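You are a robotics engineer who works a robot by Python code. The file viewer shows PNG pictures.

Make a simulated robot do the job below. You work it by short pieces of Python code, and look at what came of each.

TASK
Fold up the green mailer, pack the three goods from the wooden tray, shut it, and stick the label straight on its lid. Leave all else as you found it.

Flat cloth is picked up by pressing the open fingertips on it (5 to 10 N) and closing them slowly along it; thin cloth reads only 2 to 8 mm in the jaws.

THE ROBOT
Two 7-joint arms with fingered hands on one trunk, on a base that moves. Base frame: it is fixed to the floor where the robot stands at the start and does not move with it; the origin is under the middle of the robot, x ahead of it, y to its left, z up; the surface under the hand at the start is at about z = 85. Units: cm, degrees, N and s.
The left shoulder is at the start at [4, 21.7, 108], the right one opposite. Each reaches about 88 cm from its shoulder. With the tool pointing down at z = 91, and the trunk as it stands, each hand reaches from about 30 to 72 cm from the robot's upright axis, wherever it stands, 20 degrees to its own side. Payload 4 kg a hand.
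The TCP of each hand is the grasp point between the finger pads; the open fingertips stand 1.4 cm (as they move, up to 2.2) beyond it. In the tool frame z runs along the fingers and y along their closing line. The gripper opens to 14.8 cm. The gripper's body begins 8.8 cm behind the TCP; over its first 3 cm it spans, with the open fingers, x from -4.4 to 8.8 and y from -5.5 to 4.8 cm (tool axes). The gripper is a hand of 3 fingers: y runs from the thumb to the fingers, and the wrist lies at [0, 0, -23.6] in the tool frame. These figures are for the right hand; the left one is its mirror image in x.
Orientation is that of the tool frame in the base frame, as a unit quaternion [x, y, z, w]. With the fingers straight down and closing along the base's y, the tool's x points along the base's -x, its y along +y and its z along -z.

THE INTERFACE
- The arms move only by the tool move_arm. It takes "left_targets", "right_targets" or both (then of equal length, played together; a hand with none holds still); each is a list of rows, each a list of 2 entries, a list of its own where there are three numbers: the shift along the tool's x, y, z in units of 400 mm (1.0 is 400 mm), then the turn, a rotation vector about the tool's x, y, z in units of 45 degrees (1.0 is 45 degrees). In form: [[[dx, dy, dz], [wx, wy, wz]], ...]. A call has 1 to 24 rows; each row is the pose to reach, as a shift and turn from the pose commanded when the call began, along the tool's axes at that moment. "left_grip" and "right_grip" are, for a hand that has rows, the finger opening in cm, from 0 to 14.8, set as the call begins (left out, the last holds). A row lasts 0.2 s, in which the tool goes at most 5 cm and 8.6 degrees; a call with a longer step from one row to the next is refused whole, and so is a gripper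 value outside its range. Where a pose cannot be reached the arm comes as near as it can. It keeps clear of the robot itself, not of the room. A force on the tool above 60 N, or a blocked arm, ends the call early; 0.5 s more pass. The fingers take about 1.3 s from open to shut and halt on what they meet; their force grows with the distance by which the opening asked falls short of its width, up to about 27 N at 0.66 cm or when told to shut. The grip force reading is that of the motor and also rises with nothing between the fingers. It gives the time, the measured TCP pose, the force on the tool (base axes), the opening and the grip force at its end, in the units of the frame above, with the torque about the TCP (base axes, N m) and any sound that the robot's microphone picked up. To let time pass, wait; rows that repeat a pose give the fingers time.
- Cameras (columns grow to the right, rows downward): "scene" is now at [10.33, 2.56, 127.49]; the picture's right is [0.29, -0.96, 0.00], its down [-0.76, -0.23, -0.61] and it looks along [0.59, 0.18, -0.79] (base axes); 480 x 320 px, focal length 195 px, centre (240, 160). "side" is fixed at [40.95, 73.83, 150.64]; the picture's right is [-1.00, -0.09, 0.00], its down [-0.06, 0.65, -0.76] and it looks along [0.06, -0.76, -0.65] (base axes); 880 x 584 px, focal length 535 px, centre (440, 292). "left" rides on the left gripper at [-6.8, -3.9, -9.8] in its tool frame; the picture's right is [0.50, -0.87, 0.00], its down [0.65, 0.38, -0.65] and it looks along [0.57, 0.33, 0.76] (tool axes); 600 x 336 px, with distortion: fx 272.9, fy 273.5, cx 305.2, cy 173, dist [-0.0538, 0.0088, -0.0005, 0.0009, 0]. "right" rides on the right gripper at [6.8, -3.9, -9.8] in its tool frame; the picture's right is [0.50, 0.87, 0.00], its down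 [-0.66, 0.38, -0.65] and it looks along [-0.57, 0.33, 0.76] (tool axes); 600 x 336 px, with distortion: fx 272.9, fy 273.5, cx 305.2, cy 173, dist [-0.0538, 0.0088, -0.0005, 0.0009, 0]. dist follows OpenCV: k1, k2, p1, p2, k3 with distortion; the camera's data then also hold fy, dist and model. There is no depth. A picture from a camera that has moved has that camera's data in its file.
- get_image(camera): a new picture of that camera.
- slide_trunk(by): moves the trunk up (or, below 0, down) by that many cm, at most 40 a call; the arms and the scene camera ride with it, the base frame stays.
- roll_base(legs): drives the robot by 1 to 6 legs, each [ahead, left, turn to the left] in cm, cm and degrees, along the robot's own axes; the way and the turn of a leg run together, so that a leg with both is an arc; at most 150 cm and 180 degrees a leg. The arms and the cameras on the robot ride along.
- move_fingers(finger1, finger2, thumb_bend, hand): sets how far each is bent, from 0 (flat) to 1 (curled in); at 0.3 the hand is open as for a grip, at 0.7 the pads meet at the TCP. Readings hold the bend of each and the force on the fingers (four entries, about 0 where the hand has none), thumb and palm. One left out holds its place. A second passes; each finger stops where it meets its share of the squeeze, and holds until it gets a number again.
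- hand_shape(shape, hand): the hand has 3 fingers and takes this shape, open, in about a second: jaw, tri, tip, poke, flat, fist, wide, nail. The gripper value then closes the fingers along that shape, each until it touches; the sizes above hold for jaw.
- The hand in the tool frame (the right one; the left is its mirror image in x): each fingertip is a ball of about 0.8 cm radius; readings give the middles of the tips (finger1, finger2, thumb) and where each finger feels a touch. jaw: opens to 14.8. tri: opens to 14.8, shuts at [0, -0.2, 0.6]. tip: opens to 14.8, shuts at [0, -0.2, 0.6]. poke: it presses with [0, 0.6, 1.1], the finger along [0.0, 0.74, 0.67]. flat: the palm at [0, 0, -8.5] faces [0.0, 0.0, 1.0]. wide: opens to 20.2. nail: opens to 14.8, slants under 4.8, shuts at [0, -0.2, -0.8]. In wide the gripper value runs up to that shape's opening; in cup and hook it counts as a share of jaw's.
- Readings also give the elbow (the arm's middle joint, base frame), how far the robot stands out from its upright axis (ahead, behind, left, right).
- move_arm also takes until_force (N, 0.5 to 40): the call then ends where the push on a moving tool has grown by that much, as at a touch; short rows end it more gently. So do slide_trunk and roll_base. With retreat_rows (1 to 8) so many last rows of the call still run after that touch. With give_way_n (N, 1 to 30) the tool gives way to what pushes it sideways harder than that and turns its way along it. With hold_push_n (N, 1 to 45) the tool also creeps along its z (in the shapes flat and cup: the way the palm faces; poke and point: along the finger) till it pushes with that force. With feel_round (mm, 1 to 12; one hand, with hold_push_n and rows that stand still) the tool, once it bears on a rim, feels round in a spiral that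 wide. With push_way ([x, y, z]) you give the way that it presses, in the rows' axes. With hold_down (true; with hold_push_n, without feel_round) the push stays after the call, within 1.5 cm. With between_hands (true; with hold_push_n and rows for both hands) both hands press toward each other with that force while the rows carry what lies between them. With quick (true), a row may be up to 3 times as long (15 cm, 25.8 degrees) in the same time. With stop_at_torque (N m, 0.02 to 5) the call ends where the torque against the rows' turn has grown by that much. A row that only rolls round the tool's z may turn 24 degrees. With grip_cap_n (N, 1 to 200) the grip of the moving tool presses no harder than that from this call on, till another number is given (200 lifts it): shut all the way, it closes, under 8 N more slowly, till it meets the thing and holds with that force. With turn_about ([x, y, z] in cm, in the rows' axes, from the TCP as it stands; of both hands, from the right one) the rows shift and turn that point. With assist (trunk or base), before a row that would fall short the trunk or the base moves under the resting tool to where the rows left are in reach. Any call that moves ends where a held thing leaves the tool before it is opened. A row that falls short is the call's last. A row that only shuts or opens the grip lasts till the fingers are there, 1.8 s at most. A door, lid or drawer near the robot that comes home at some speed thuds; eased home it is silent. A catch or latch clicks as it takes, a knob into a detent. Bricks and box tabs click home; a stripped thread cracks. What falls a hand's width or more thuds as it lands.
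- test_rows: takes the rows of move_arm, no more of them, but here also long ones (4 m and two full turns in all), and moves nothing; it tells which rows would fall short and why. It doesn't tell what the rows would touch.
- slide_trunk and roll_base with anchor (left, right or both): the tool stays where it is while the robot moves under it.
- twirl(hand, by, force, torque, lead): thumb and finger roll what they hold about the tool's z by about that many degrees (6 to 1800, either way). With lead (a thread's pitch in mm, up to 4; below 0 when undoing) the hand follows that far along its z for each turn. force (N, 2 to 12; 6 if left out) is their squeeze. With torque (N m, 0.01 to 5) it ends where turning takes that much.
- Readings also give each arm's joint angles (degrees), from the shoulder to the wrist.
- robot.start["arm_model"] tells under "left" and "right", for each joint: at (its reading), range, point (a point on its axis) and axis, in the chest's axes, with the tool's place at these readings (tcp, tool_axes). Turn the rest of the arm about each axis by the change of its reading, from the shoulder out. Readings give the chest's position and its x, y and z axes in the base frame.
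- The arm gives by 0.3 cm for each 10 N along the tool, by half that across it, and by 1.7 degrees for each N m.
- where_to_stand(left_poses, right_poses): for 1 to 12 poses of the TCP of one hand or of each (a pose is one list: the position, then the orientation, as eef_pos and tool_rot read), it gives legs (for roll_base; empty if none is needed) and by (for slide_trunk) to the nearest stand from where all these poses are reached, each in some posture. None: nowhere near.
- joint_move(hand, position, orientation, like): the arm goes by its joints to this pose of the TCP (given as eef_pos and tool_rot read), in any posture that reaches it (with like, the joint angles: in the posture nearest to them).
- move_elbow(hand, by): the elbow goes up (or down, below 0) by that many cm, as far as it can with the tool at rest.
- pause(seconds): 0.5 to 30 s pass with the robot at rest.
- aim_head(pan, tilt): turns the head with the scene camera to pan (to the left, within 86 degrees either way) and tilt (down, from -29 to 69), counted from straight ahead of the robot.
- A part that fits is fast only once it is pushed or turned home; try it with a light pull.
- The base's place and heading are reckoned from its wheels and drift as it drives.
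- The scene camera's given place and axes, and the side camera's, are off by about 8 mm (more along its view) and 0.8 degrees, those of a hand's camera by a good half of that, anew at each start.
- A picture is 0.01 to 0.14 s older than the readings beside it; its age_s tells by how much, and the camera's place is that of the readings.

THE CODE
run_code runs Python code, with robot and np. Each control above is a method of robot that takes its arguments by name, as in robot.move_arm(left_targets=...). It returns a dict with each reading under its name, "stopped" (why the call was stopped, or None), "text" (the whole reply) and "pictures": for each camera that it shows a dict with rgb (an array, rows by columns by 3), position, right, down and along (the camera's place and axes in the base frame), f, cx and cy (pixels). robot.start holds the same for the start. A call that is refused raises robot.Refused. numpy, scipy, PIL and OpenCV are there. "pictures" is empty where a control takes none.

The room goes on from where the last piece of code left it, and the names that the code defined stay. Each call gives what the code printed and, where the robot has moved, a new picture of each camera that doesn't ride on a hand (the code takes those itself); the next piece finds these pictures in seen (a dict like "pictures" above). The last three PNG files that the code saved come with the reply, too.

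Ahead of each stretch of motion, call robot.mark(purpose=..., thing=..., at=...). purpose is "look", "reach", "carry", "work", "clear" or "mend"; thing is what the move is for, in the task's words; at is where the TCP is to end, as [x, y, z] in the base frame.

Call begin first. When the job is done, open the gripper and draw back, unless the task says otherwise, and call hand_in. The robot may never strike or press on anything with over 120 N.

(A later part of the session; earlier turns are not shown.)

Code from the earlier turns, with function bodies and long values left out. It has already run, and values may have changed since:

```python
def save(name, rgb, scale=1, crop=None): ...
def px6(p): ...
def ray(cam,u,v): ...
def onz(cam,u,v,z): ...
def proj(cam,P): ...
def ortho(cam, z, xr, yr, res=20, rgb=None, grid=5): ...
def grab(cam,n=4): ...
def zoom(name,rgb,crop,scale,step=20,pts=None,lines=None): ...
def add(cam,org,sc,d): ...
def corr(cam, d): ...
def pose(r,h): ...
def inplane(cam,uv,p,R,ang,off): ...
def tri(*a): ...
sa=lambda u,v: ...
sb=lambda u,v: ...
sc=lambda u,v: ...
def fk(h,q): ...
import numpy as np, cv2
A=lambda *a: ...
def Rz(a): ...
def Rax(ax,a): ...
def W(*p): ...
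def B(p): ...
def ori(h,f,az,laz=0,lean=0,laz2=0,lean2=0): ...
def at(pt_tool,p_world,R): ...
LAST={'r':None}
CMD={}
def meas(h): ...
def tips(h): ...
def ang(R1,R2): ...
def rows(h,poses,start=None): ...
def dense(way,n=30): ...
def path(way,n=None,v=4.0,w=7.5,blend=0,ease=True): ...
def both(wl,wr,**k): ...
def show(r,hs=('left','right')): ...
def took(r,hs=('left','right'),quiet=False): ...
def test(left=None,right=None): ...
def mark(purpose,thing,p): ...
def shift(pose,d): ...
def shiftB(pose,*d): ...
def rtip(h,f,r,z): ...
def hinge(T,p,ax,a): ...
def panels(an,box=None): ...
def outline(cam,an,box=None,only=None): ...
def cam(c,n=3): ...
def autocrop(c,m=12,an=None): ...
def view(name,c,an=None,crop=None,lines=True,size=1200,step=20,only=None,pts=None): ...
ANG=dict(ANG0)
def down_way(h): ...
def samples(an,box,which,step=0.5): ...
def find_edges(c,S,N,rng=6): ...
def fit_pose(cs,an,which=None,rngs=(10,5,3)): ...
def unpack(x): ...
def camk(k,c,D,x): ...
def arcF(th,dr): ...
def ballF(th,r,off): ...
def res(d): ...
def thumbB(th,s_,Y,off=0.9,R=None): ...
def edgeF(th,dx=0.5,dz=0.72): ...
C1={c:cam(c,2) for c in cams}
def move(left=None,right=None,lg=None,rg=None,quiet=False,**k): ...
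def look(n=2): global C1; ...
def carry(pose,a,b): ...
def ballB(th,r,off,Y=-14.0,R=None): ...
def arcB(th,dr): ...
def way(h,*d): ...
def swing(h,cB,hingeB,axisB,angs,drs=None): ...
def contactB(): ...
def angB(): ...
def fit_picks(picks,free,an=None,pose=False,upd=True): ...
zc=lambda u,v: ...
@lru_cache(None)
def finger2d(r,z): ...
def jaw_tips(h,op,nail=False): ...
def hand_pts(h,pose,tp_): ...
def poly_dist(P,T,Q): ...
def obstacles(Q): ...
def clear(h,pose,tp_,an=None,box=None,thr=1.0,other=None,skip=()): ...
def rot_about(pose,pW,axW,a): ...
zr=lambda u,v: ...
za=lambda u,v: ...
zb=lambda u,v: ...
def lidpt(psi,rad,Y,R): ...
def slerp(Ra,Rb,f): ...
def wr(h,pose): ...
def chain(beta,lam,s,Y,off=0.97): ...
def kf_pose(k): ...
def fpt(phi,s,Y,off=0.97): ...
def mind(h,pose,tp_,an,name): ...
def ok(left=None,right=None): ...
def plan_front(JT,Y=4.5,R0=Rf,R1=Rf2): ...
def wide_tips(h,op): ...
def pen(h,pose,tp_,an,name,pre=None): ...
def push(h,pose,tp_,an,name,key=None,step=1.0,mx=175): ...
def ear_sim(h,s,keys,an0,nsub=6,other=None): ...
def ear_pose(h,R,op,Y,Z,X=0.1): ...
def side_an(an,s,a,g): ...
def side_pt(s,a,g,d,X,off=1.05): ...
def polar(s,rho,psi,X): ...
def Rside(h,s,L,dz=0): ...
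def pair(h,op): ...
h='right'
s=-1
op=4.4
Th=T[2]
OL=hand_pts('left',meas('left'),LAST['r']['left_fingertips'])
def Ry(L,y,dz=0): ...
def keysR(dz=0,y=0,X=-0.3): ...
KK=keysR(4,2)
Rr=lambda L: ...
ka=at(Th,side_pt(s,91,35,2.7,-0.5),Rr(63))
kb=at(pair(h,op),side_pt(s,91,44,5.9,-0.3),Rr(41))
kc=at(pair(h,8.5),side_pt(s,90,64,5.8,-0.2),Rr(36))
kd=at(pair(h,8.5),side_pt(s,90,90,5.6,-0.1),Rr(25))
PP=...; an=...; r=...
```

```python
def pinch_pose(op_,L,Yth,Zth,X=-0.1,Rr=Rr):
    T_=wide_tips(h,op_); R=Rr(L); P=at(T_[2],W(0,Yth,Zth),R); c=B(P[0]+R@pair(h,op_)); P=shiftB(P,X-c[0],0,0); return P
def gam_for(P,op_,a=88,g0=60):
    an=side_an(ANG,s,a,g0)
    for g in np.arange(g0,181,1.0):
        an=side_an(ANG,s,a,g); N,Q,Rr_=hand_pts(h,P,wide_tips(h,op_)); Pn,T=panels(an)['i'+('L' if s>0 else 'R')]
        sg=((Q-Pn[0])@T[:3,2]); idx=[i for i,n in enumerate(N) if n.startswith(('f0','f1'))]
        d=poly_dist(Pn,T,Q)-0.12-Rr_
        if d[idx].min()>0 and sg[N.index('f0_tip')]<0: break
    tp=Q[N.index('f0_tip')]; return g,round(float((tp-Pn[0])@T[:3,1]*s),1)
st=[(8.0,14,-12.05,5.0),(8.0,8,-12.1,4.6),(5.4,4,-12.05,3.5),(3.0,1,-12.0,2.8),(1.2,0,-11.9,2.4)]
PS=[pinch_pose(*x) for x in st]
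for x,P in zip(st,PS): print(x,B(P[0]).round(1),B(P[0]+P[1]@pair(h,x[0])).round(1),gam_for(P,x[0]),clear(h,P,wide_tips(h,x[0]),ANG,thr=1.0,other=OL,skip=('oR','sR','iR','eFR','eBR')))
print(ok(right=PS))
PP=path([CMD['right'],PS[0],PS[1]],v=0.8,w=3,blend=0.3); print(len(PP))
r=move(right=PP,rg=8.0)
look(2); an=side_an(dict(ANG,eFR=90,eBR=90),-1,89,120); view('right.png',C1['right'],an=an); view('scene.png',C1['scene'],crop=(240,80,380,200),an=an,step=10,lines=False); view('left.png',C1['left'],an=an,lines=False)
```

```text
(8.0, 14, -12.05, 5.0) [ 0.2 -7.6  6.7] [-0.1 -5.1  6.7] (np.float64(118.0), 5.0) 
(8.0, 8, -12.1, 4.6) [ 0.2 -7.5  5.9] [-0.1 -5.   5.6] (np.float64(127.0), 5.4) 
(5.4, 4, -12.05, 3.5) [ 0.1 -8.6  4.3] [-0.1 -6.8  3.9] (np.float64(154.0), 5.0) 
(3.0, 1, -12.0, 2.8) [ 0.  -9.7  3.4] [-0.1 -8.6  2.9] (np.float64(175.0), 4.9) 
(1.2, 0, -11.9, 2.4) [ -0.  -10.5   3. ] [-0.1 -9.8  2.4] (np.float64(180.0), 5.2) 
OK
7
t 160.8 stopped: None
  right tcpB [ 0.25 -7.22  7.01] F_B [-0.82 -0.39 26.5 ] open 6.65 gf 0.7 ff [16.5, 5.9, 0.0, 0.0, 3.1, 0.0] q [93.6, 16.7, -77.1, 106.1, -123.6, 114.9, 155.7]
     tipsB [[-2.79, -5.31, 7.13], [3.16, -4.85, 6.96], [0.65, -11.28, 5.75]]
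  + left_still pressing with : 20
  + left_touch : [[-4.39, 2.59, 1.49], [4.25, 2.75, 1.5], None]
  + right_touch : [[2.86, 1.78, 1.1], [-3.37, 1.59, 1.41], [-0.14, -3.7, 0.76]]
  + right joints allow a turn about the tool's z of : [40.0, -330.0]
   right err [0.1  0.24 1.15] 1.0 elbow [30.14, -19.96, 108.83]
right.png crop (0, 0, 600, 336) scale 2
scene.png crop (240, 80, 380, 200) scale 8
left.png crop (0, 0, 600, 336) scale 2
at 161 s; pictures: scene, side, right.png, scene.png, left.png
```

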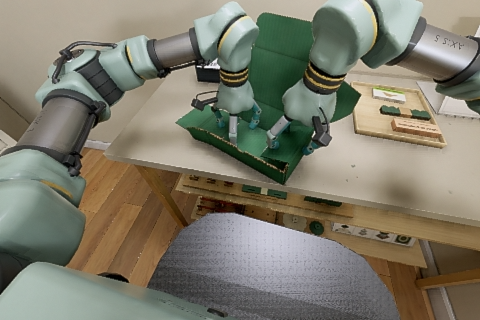

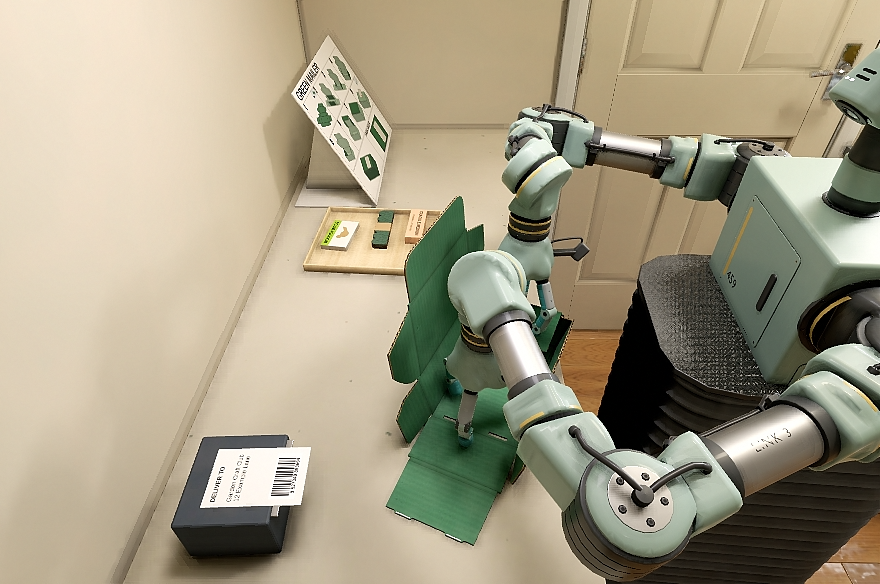

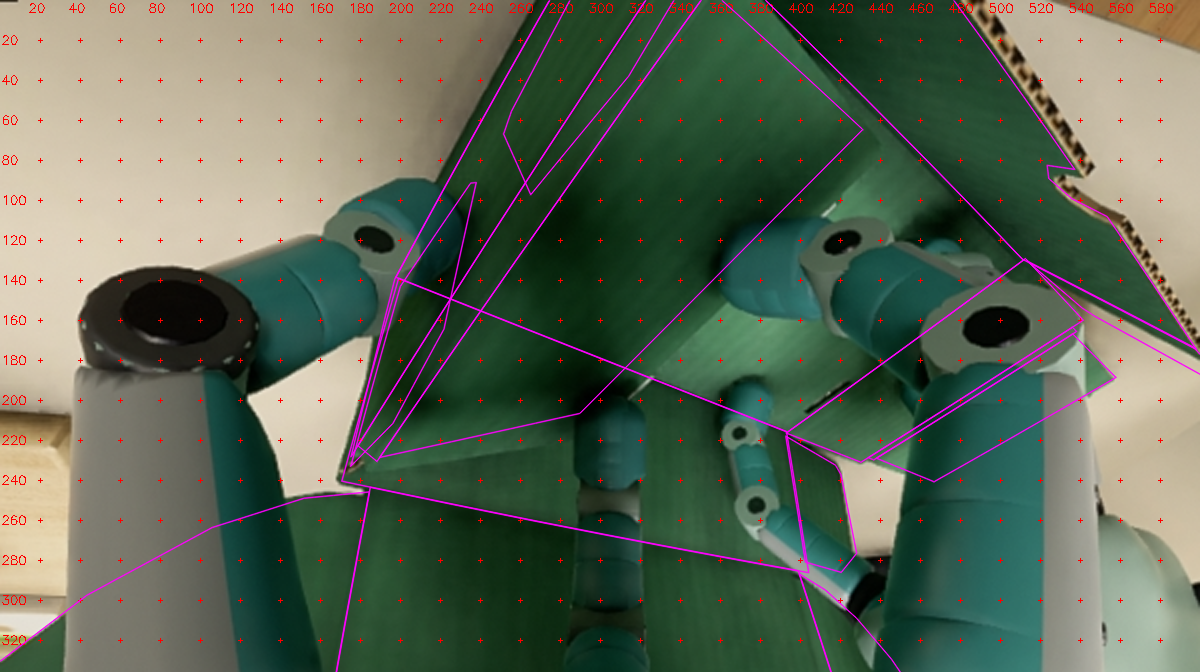

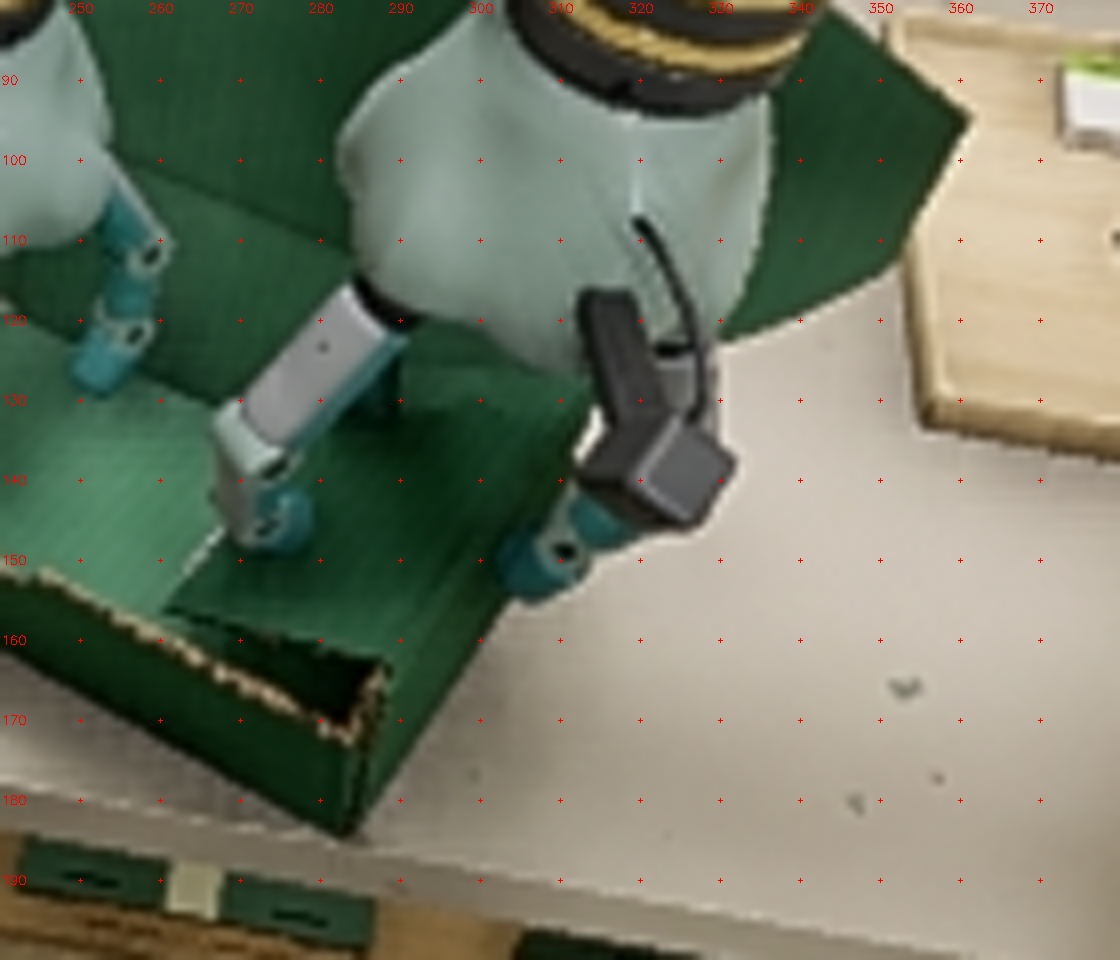

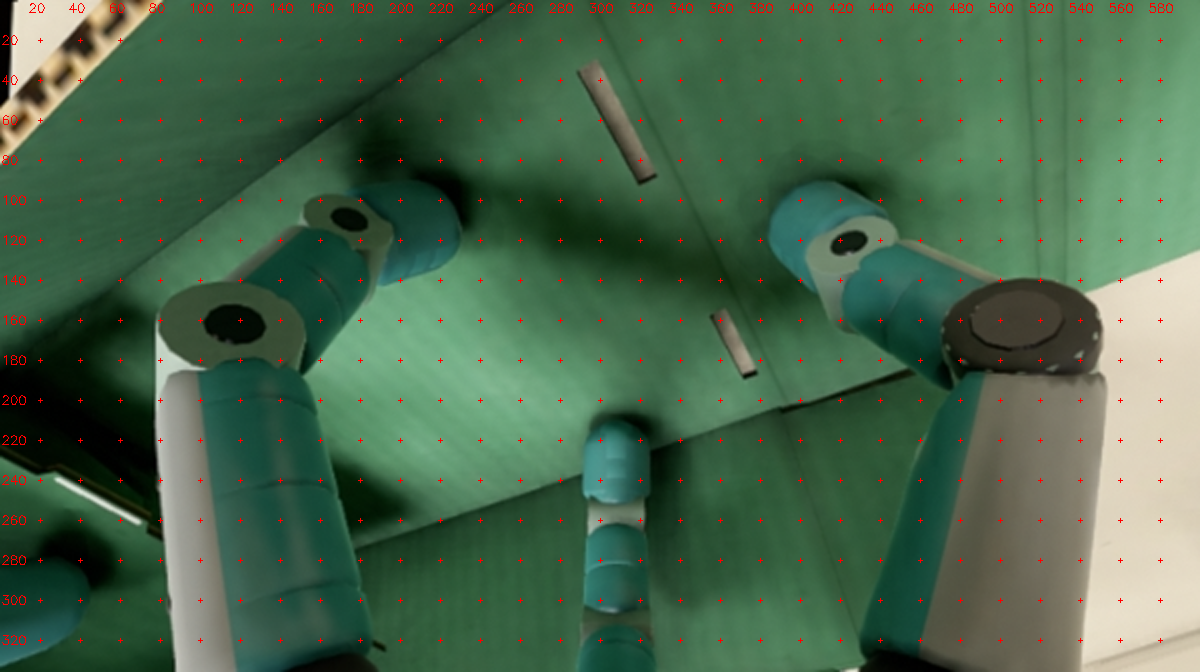

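```python
print(LAST['r']['right_fingertips'],LAST['r']['right_bend'])
CMD['right']=PS[1]
Pk=pinch_pose(9.0,28,-11.95,5.7); print(B(Pk[0]+Pk[1]@pair(h,9.0)),gam_for(Pk,9.0,a=90))
mark('mend','green mailer',Pk[0])
r=move(right=path([PS[1],shiftB(PS[1],0,0,1.4),Pk],n=5),rg=9.0)
look(2); an=side_an(dict(ANG,eFR=90,eBR=90),-1,90,85); view('right.png',C1['right'],an=an); view('scene.png',C1['scene'],crop=(240,80,380,200),an=an,step=10,lines=False); view('side.png',C1['side'],crop=(380,180,620,520),an=an)
```

```text
[[2.83, 2.2, 0.19], [-3.13, 2.03, 0.41], [0.02, -4.23, 0.61]] [0.56, 0.54, 0.51]
[-0.1  -4.97  9.42] (np.float64(87.0), 5.0)
t 162.4 stopped: None
  right tcpB [ 0.21 -7.51  8.66] F_B [-0.21 -3.04 -0.9 ] open 7.11 gf 4.4 ff [0.6, 0.1, 0.1, 0.0, 3.1, 0.1] q [84.1, 25.8, -65.3, 118.3, -125.9, 103.6, 162.0]
     tipsB [[-3.57, -5.71, 9.04], [3.19, -5.48, 9.26], [0.59, -11.27, 6.08]]
  + left_still pressing with : 20
  + left_touch : [[-4.31, 2.68, 1.58], [4.22, 2.54, 1.51], None]
  + right_touch : [[3.88, 1.66, 1.55], None, [-0.08, -4.17, 0.93]]
  + right joints allow a turn about the tool's z of : [40.0, -340.0]
   right err [ 0.04  0.07 -0.05] 0.4 elbow [28.48, -25.96, 103.94]
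right.png crop (0, 0, 600, 336) scale 2
scene.png crop (240, 80, 380, 200) scale 8
side.png crop (380, 180, 620, 520) scale 3
at 162 s; pictures: scene, side, right.png, scene.png, side.png
```

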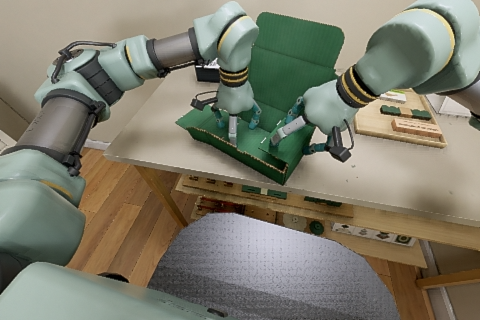

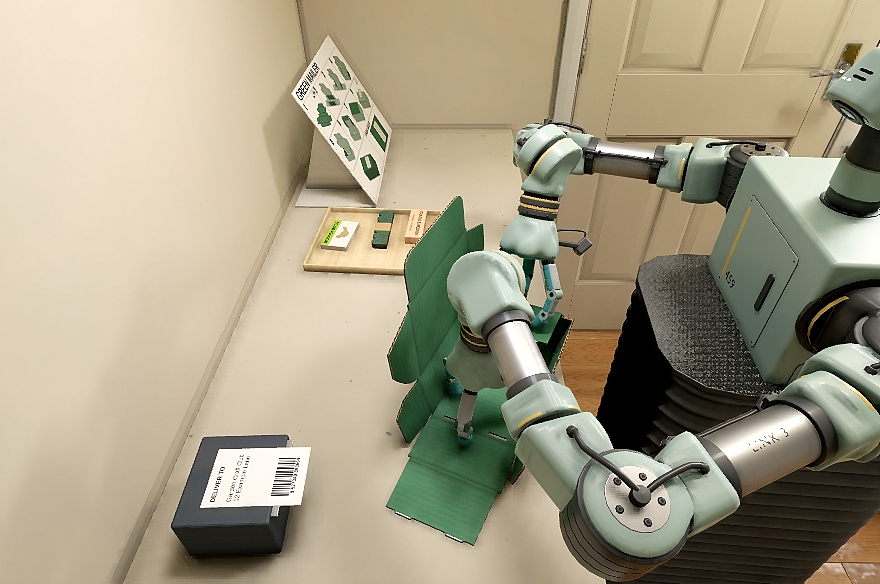

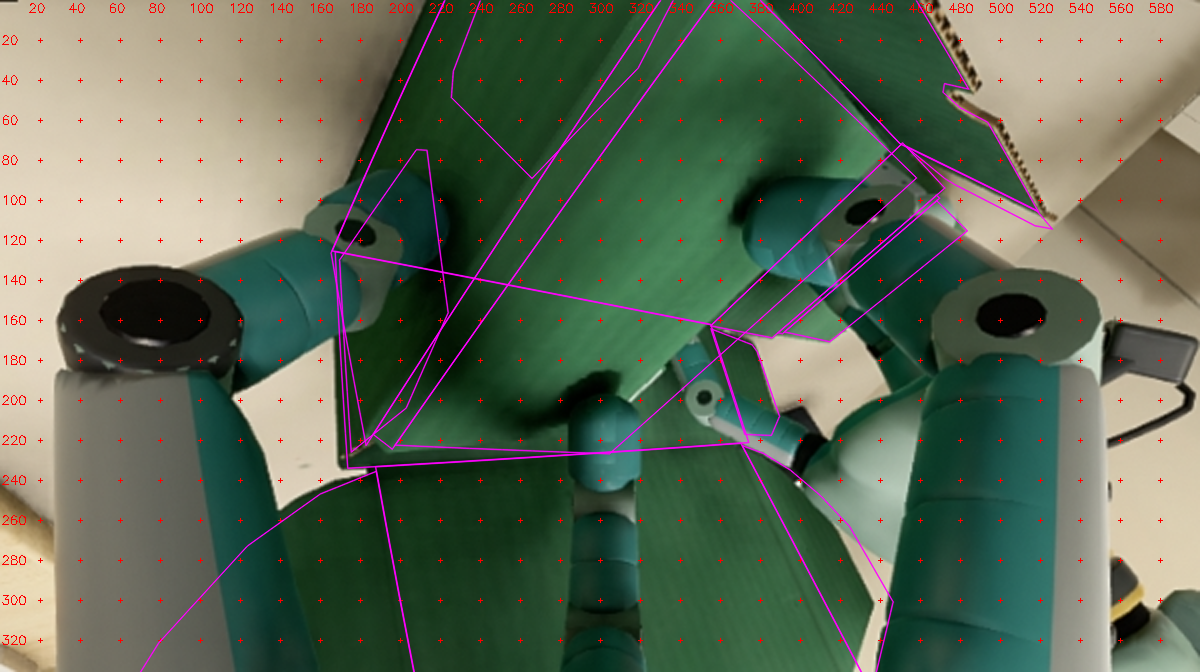

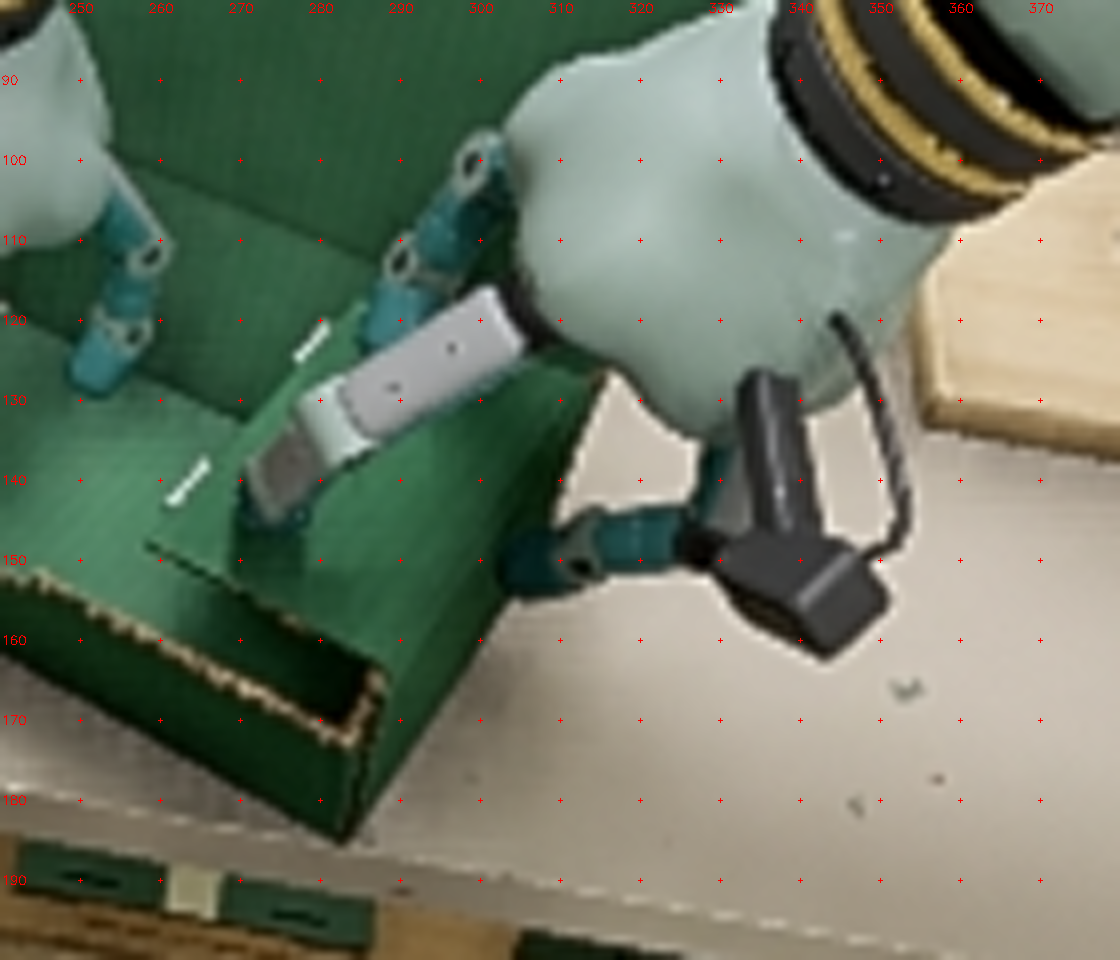

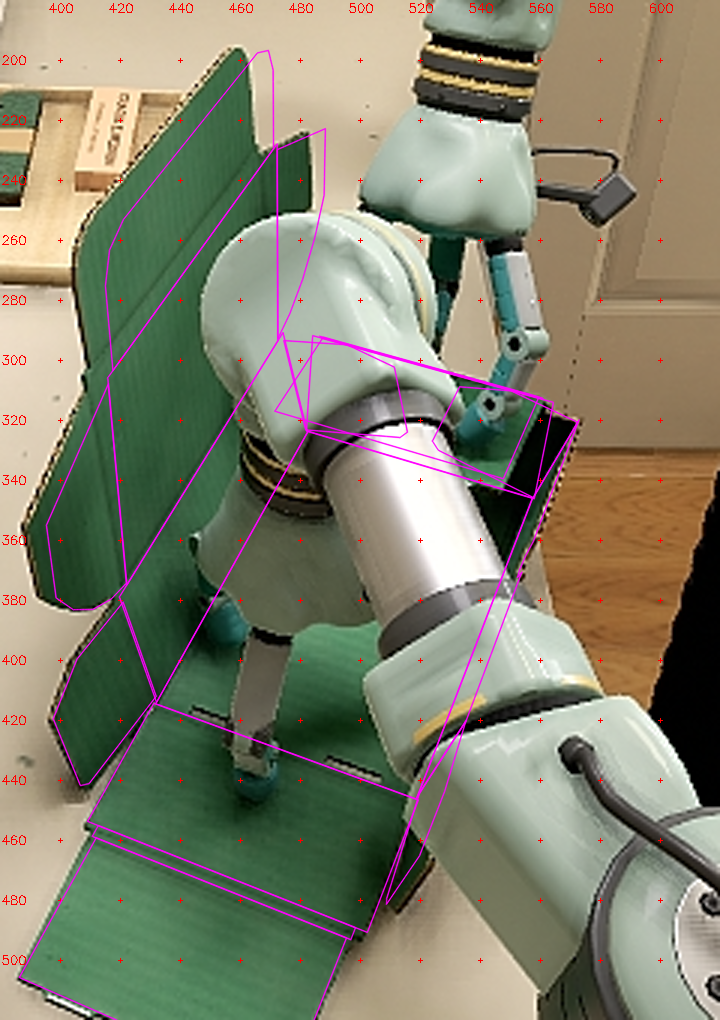

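```python
r=took(robot.move_fingers(finger1=0.46,finger2=0.46,thumb_bend=0.46,hand='right'),('right',)); print(r['right_fingertips'],r['right_bend'])
```

```text
t 163.9 stopped: None
  right tcpB [ 0.22 -7.52  8.64] F_B [ 0.42 -2.71 -1.  ] open 6.12 gf 2.6 ff [0.8, 0.0, 0.0, 0.0, 2.8, 0.0] q [84.1, 25.9, -65.3, 118.3, -125.8, 103.6, 161.9]
     tipsB [[-3.31, -5.73, 9.06], [4.5, -4.39, 9.59], [0.65, -11.42, 6.05]]
  + left_mean force : [1.64, 0.86, 20.14]
  + left_still pressing with : 20
  + left_touch : [[-4.31, 2.56, 1.48], [4.23, 2.54, 1.57], None]
  + right_mean force : [-0.45, -1.52, 0.06]
  + right_touch : [[3.71, 1.63, 1.4], None, [-0.1, -4.15, 0.93]]
[[3.33, 2.11, 0.51], [-4.58, 2.78, 0.55], [0.01, -4.68, 0.48]] [0.53, 0.45, 0.48]
at 164 s; pictures: scene, side
```

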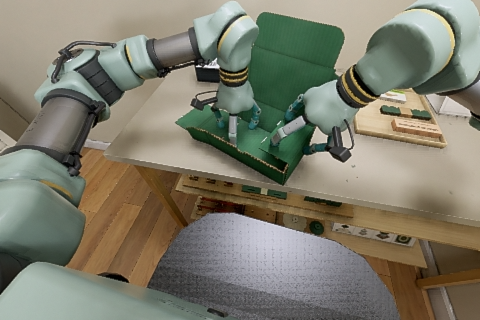

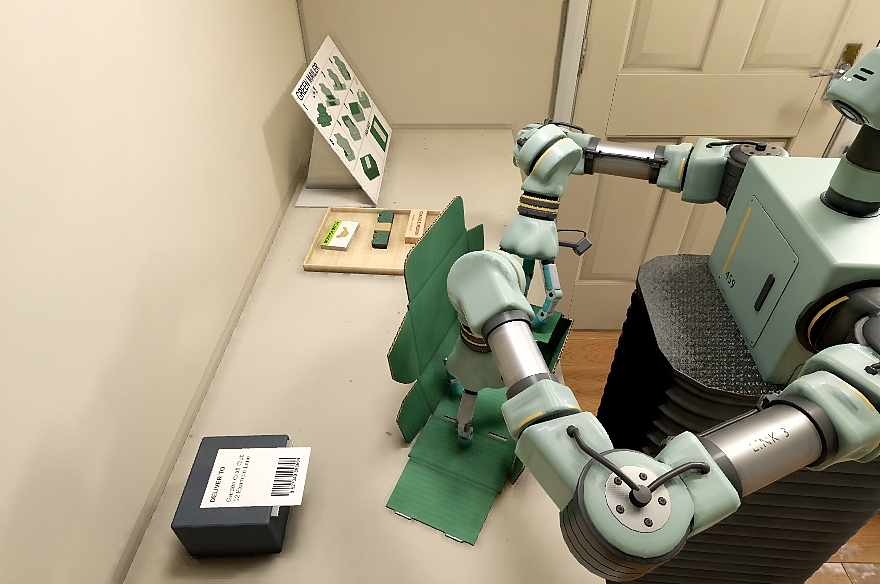

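```python
p0=CMD['right']; Pk=shiftB(p0,0,-0.5,-0.8)
mark('work','green mailer',Pk[0]); r=move(right=path([p0,Pk],n=2))
look(2)
fit_picks([('side','lid',2,(466,231)),('side','lid',1,(408,305)),('side','dL',5,(387,356)),('side','eBL',3,(396,419)),('side','eBL',2,(405,443)),('side','eFR',5,(573,319))],['Bk','eBL','F'])
ANG.update(side_an(ANG,-1,89,98)); ANG.update(eFR=92,eBR=92)
OR=hand_pts('right',meas('right'),LAST['r']['right_fingertips'])
def wide_tips(h,op):
    ops=op if np.ndim(op) else [op]*3; out=[]
    for f in range(3):
        r=ops[f]/2+0.8; out.append(rtip(h,f,r,0.6 if r<=8.2 else 0.6-1.85*((r-8.2)/2.75)**1.3))
    return out
Rl=ori('left',1,-90,90,58)
G0=ear_pose('left',Rl,20.2,21.0,3.0,X=0.3); G1=ear_pose('left',Rl,20.2,16.5,2.8,X=0.4); G2=ear_pose('left',Rl,20.2,10.0,2.8,X=0.15)
print([B(g[0]).round(1) for g in(G0,G1,G2)],wr('left',G2))
ear_sim('left',1,[(G0,20.2),(G1,20.2),(G2,20.2)],ANG,nsub=5,other=OR)
an=dict(ANG,F=90,Bk=90,eFL=30,eBL=30); T=wide_tips('left',[16.5,20.2,16.5]); P=shiftB(G2,0,1,0)
print(push('left',P,T,an,'eFL'),push('left',P,T,an,'eBL'),an['eFL'],an['eBL'],B(P[0]+P[1]@T[0]),clear('left',P,T,an,thr=1.0,other=OR))
```

```text
t 164.9 stopped: stopped in row 2 (right hand): the held thing left the tool; the commanded pose is now the measured one
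  right tcpB [ 0.31 -7.55  8.49] F_B [-0.34 -0.23 -0.7 ] open 8.11 gf 1.0 ff [0.3, 0.0, 0.0, 0.0, 1.0, 0.0] q [84.0, 26.0, -65.3, 118.3, -125.9, 103.5, 161.8]
     tipsB [[-4.9, -5.38, 9.19], [4.53, -4.62, 9.3], [0.84, -12.04, 5.43]]
  + left_still pressing with : 20
  + left_touch : [[-4.3, 2.51, 1.47], [4.25, 2.56, 1.5], None]
  + right_touch : [None, None, [-0.08, -4.87, 0.76]]
  + right joints allow a turn about the tool's z of : [40.0, -340.0]
  + stopped in row 2 (right hand) : the held thing left the tool; the commanded pose is now the measured one
   right err [0.14 0.53 0.58] 0.3 elbow [28.11, -26.0, 103.8]
{'Bk': np.float64(72.3), 'eBL': np.float64(-8.7), 'F': np.float64(76.5)}  [-0.5 -3.9  0.1 -0.6  1.5 -2.6 -0.6  0.2  1.1 -1.3 -0.4  1.7]
[array([ 0.3, 17.1,  7. ]), array([ 0.4, 12.6,  6.8]), array([0.1, 6.1, 6.8])] 52.10980565271126
op 20.2 tip [ 9.8 20.1  3. ] eF -3 f0_tip 2.5 z3.0 eB -9 f2_tip 2.5 | 
op 20.2 tip [ 9.8 19.2  2.9] eF -3 f0_tip 1.7 z2.9 eB -9 f2_tip 1.6 | 
op 20.2 tip [ 9.8 18.3  2.9] eF -3 f0_tip 0.9 z2.9 eB -9 f2_tip 0.9 | 
op 20.2 tip [ 9.8 17.4  2.8] eF -3 f0_dist 0.3 z3.2 eB -9 f2_dist 0.3 | 
op 20.2 tip [ 9.8 16.5  2.8] eF 1 f0_dist 0.1 z3.9 eB -4 f2_dist 0.0 | 

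op 20.2 tip [ 9.8 15.2  2.8] eF 13 f0_mid 0.0 z5.4 eB 10 f2_mid -0.0 | 
op 20.2 tip [ 9.7 13.9  2.8] eF 22 f0_mid 0.1 z6.6 eB 20 f2_mid 0.0 | 
op 20.2 tip [ 9.7 12.6  2.8] eF 29 f0_prox 0.0 z7.5 eB 30 f2_prox -0.0 | 
op 20.2 tip [ 9.6 11.3  2.8] eF 44 f0_prox 0.0 z7.5 eB 45 f2_prox 0.0 | 
op 20.2 tip [ 9.6 10.   2.8] eF 58 f0_prox 0.0 z7.5 eB 59 f2_prox -0.0 | f2_dist/Bk -0.0 f0_dist/F 0.0 f2_mid/Bk 0.1 f0_mid/F 0.1

('f0_dist', np.float64(-0.43433711990899637), array([-7.17, 10.86,  4.16])) ('f2_dist', np.float64(-0.17972113160498138), array([ 7.47, 10.86,  4.16])) 175.0 175.0 [-7.69  9.32  2.84] f0_dist/F -0.5 f0_dist/eFL -0.4 f0_mid/F -0.2 f2_dist/Bk -0.2 f2_dist/eBL -0.2 f2_mid/Bk -0.1 f0_mid/eFL -0.1 f0_tip/F -0.0 f2_mid/eBL -0.0 f0_tip/eFL 0.1 f2_tip/Bk 0.3 f2_tip/eBL 0.4 palm/dL 0.5
at 165 s; pictures: scene, side
```

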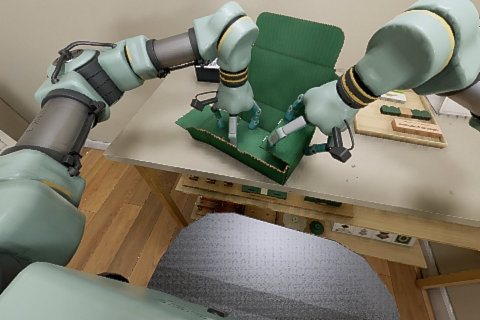

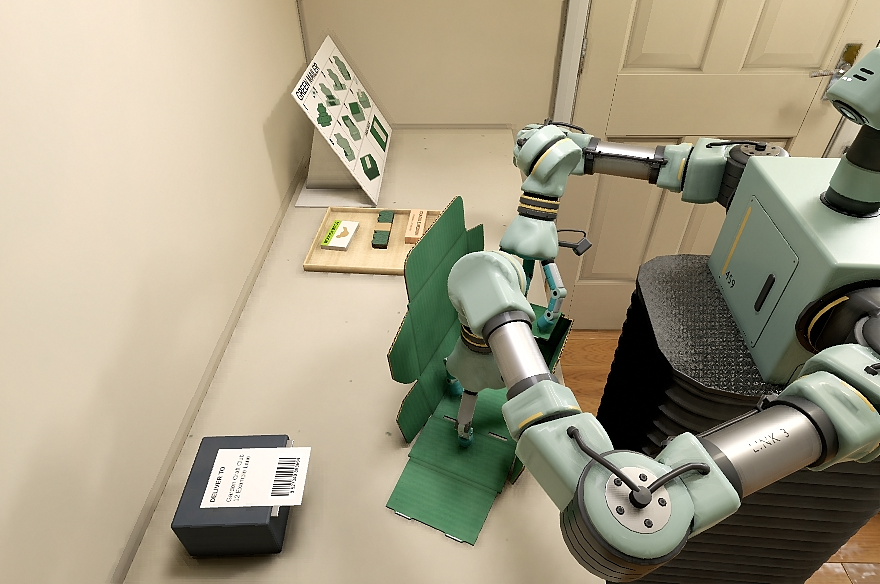

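```python
CMD['right']=meas('right'); ANG.update(side_an(ANG,-1,88,90))
m=meas('left'); CMD['left']=shift(m,A(0,0,-0.6))
l0=shift(m,A(0,0,1.5)); l1=(W(0.3,12,5.5),ori('left',1,-45,90,18)); l2=(W(0.3,16,7.0),ori('left',1,-75,90,42))
PL=path([CMD['left'],l0,l1,l2,G0],v=3.5,w=7.5,blend=1.0); print(len(PL))
for P in PL: print(B(P[0]).round(1),clear('left',P,jaw_tips('left',8.2),thr=0.9,other=OR))
o=ok(left=PL+[G1,G2]); print(o)
```

```text
13
[0.2 8.2 3.1] 
[0.2 9.3 4. ] 
[ 0.3 10.5  4.7] 
[ 0.3 11.7  5.3] 
[ 0.3 12.5  5.7] 
[ 0.3 13.3  6. ] 
[ 0.3 14.1  6.3] 
[ 0.3 14.8  6.6] 
[ 0.3 15.6  6.8] 
[ 0.3 16.2  7. ] 
[ 0.3 16.5  7. ] 
[ 0.3 16.9  7. ] 
[ 0.3 17.1  7. ] 
OK
at 165 s; pictures: scene, side
```

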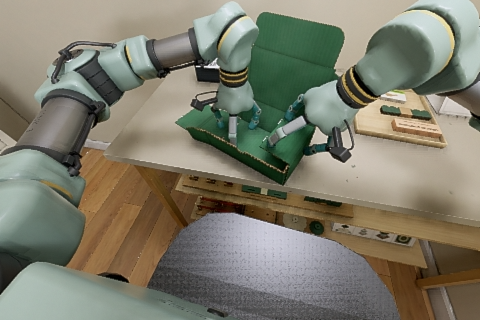

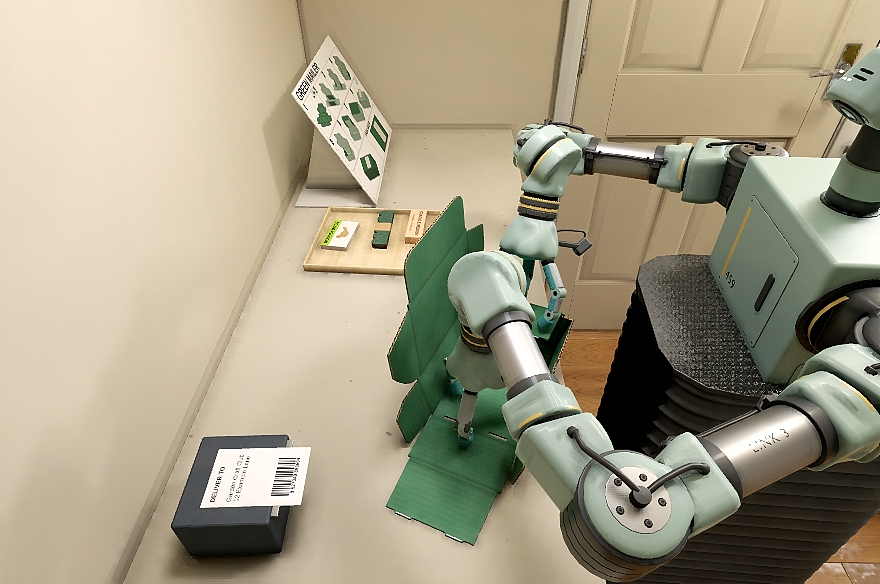

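```python
mark('reach','green mailer',G2[0])
r=move(left=PL); show(r,('right',))
if not r['stopped'] and np.linalg.norm(meas('left')[0]-G0[0])<1.0:
    r=took(robot.hand_shape(shape='wide',hand='left'),('left',))
look(2); view('left.png',C1['left']); view('side.png',C1['side'],crop=(380,180,620,520)); view('right.png',C1['right'])
```

```text
t 168.7 stopped: None
  left tcpB [ 0.27 17.14  6.89] F_B [ 0.39 -0.5  -0.2 ] open 8.19 gf 0.1 ff [0.0, 0.1, 0.1, 0.0, 0.0, 0.1] q [75.9, 47.5, -63.7, 65.1, -90.4, 123.2, -7.0]
     tipsB [[-4.01, 17.9, 4.53], [0.24, 13.95, 10.67], [4.47, 17.96, 4.46]]
  + right_touch : [None, [-5.09, 2.39, 1.53], [-0.14, -4.52, 0.85]]
  + left joints allow a turn about the tool's z of : [160.0, -180.0]
   left err [-0.03  0.05 -0.09] 0.9 elbow [20.63, 55.94, 101.06]
t 168.7 stopped: None
  right tcpB [ 0.52 -7.42  8.53] F_B [-0.61 -1.27  0.3 ] open 7.41 gf 0.6 ff [0.1, 0.6, 0.0, 0.1, 0.4, 0.1] q [84.0, 26.0, -65.3, 118.5, -125.9, 103.6, 161.9]
     tipsB [[-3.91, -5.35, 9.52], [4.9, -4.41, 9.54], [0.93, -11.57, 5.58]]
  + right_touch : [None, [-5.09, 2.39, 1.53], [-0.14, -4.52, 0.85]]
  + left joints allow a turn about the tool's z of : [160.0, -180.0]
t 169.6 stopped: None
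  left tcpB [ 0.27 17.11  6.85] F_B [0.25 0.19 0.6 ] open 18.97 gf 0.0 ff [0.0, 0.1, 0.1, 0.0, 0.0, 0.0] q [75.8, 47.5, -63.7, 65.2, -90.3, 123.1, -7.0]
     tipsB [[-9.16, 21.02, 2.77], [0.25, 12.11, 16.78], [9.54, 20.99, 2.93]]
  + right_touch : [None, [-4.69, 2.22, 1.38], None]
left.png crop (0, 0, 600, 336) scale 2
side.png crop (380, 180, 620, 520) scale 3
right.png crop (0, 0, 600, 336) scale 2
at 170 s; pictures: scene, side, left.png, side.png, right.png
```

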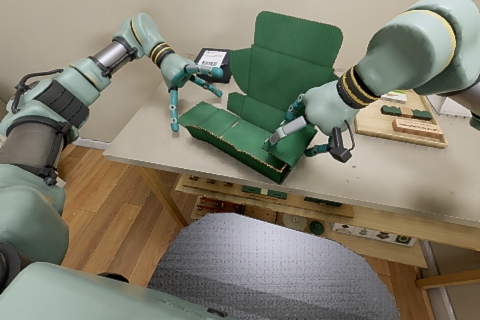

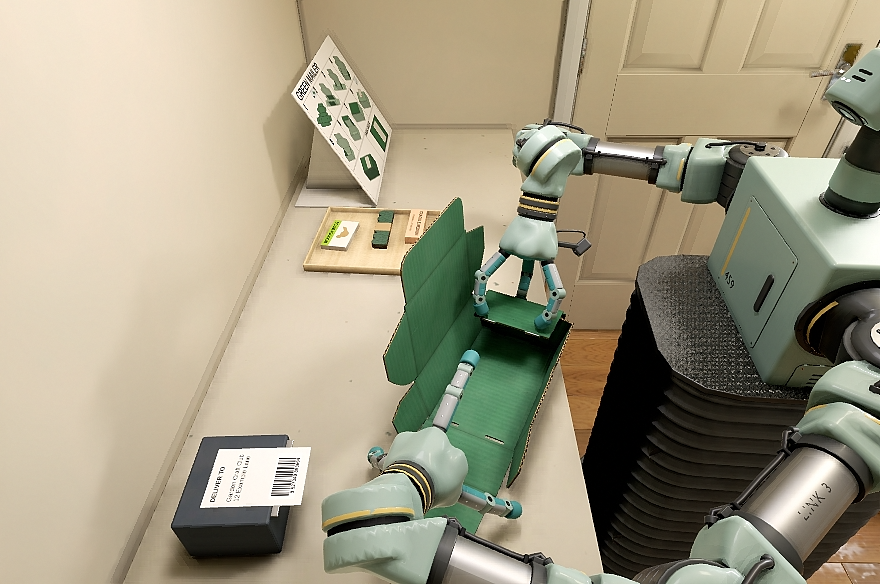

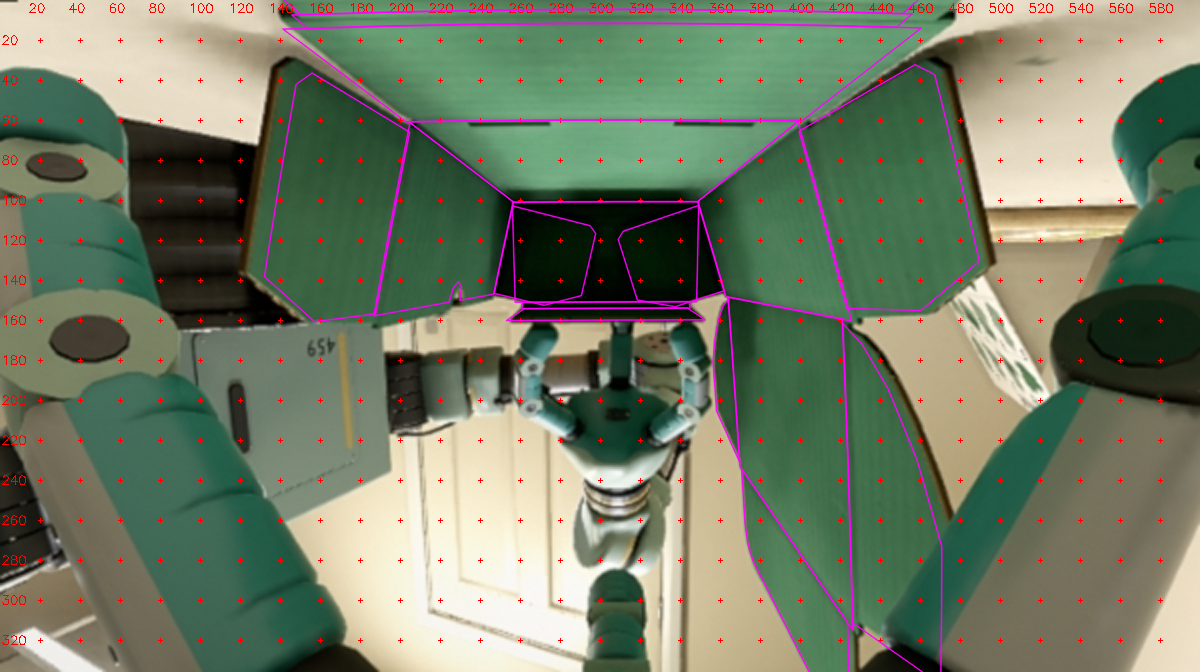

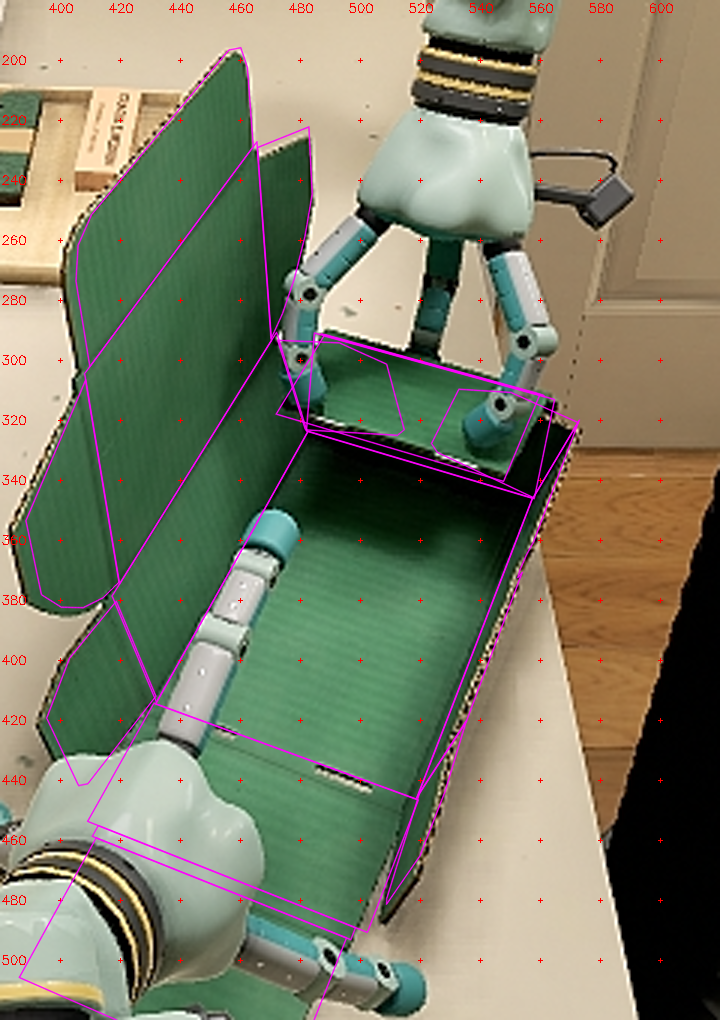

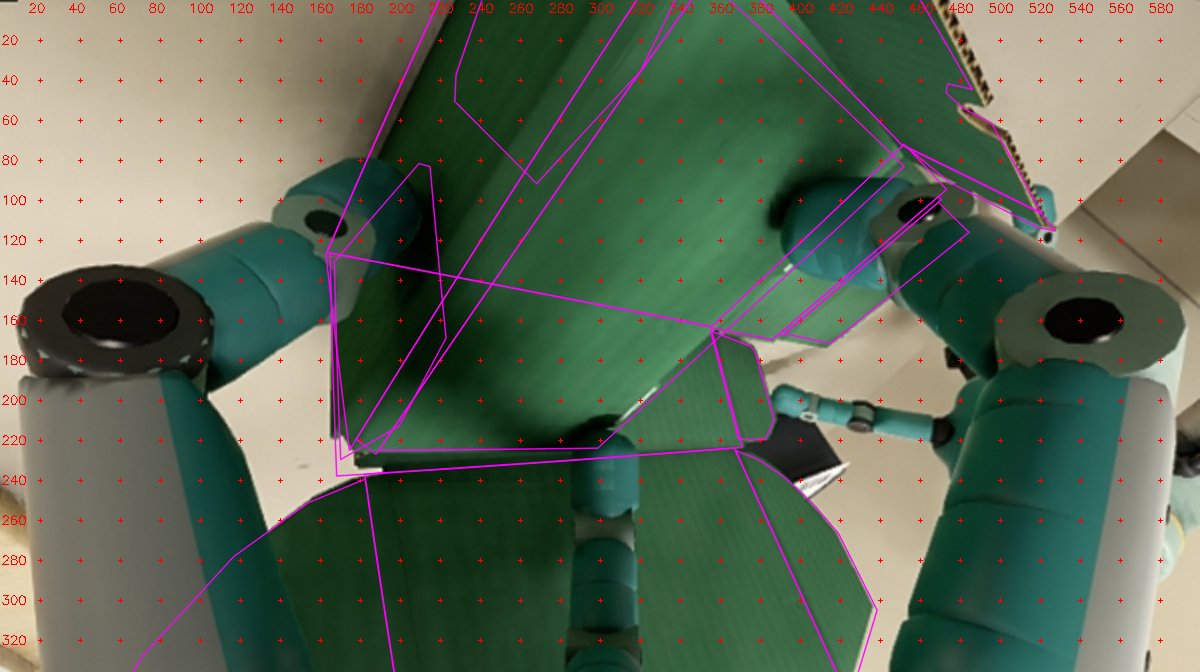

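```python
c=C1['left']
for uv in[(234,62),(274,62),(337,62),(376,62)]: print(B(onz(c,*uv,85.25)).round(2))
fit_picks([('left','eFL',2,(140,31)),('left','eFL',3,(123,136)),('left','eBL',2,(472,31)),('left','eBL',3,(495,132)),('left','base',3,(200,58)),('left','base',2,(402,58)),('left','F',1,(186,163)),('left','Bk',1,(427,162)),('side','lid',2,(466,232)),('side','eFR',5,(573,323)),('side','eFL',3,(508,487)),('side','dL',5,(384,357))],['F','Bk','eFL','eBL'],pose=True)
fit_picks([('side','iR',2,(475,316)),('side','iR',3,(549,338)),('side','oR',2,(488,290)),('side','oR',3,(565,311))],['oR','iR'])
print(B(tips('left')),B(tips('right')))
view('left.png',C1['left']); view('side.png',C1['side'],crop=(440,240,620,400))
```

```text
[-4.77 10.4   0.25]
[-1.96 10.3   0.25]
[ 2.48 10.27  0.25]
[ 5.23 10.33  0.25]
{'F': np.float64(78.6), 'Bk': np.float64(72.1), 'eFL': np.float64(-3.8), 'eBL': np.float64(-5.3)} {'c': array([36.24, 18.15, 85.  ]), 'yaw': np.float64(-20.726323983990593)} [ -2.4   3.    1.3   3.    0.2   3.    0.2   0.4  -0.8  -1.5   1.2  -0.6  -1.7  -3.3   3.1  -1.1   0.6  -2.3  -0.4   2.    7.  -16.1   0.7  -0.7]
{'oR': np.float64(78.7), 'iR': np.float64(52.4)}  [ 0.3 -0.6  1.6  1.   0.6  0.6  3.1  2.9]
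[[-9.42 19.94  2.77]
 [ 0.2  11.26 16.78]
 [ 9.28 20.37  2.93]] [[ -3.53  -6.27   9.51]
 [  4.94  -5.32   9.34]
 [  1.62 -12.53   5.71]]
left.png crop (0, 0, 600, 336) scale 2
side.png crop (440, 240, 620, 400) scale 6
at 170 s; pictures: left.png, side.png
```

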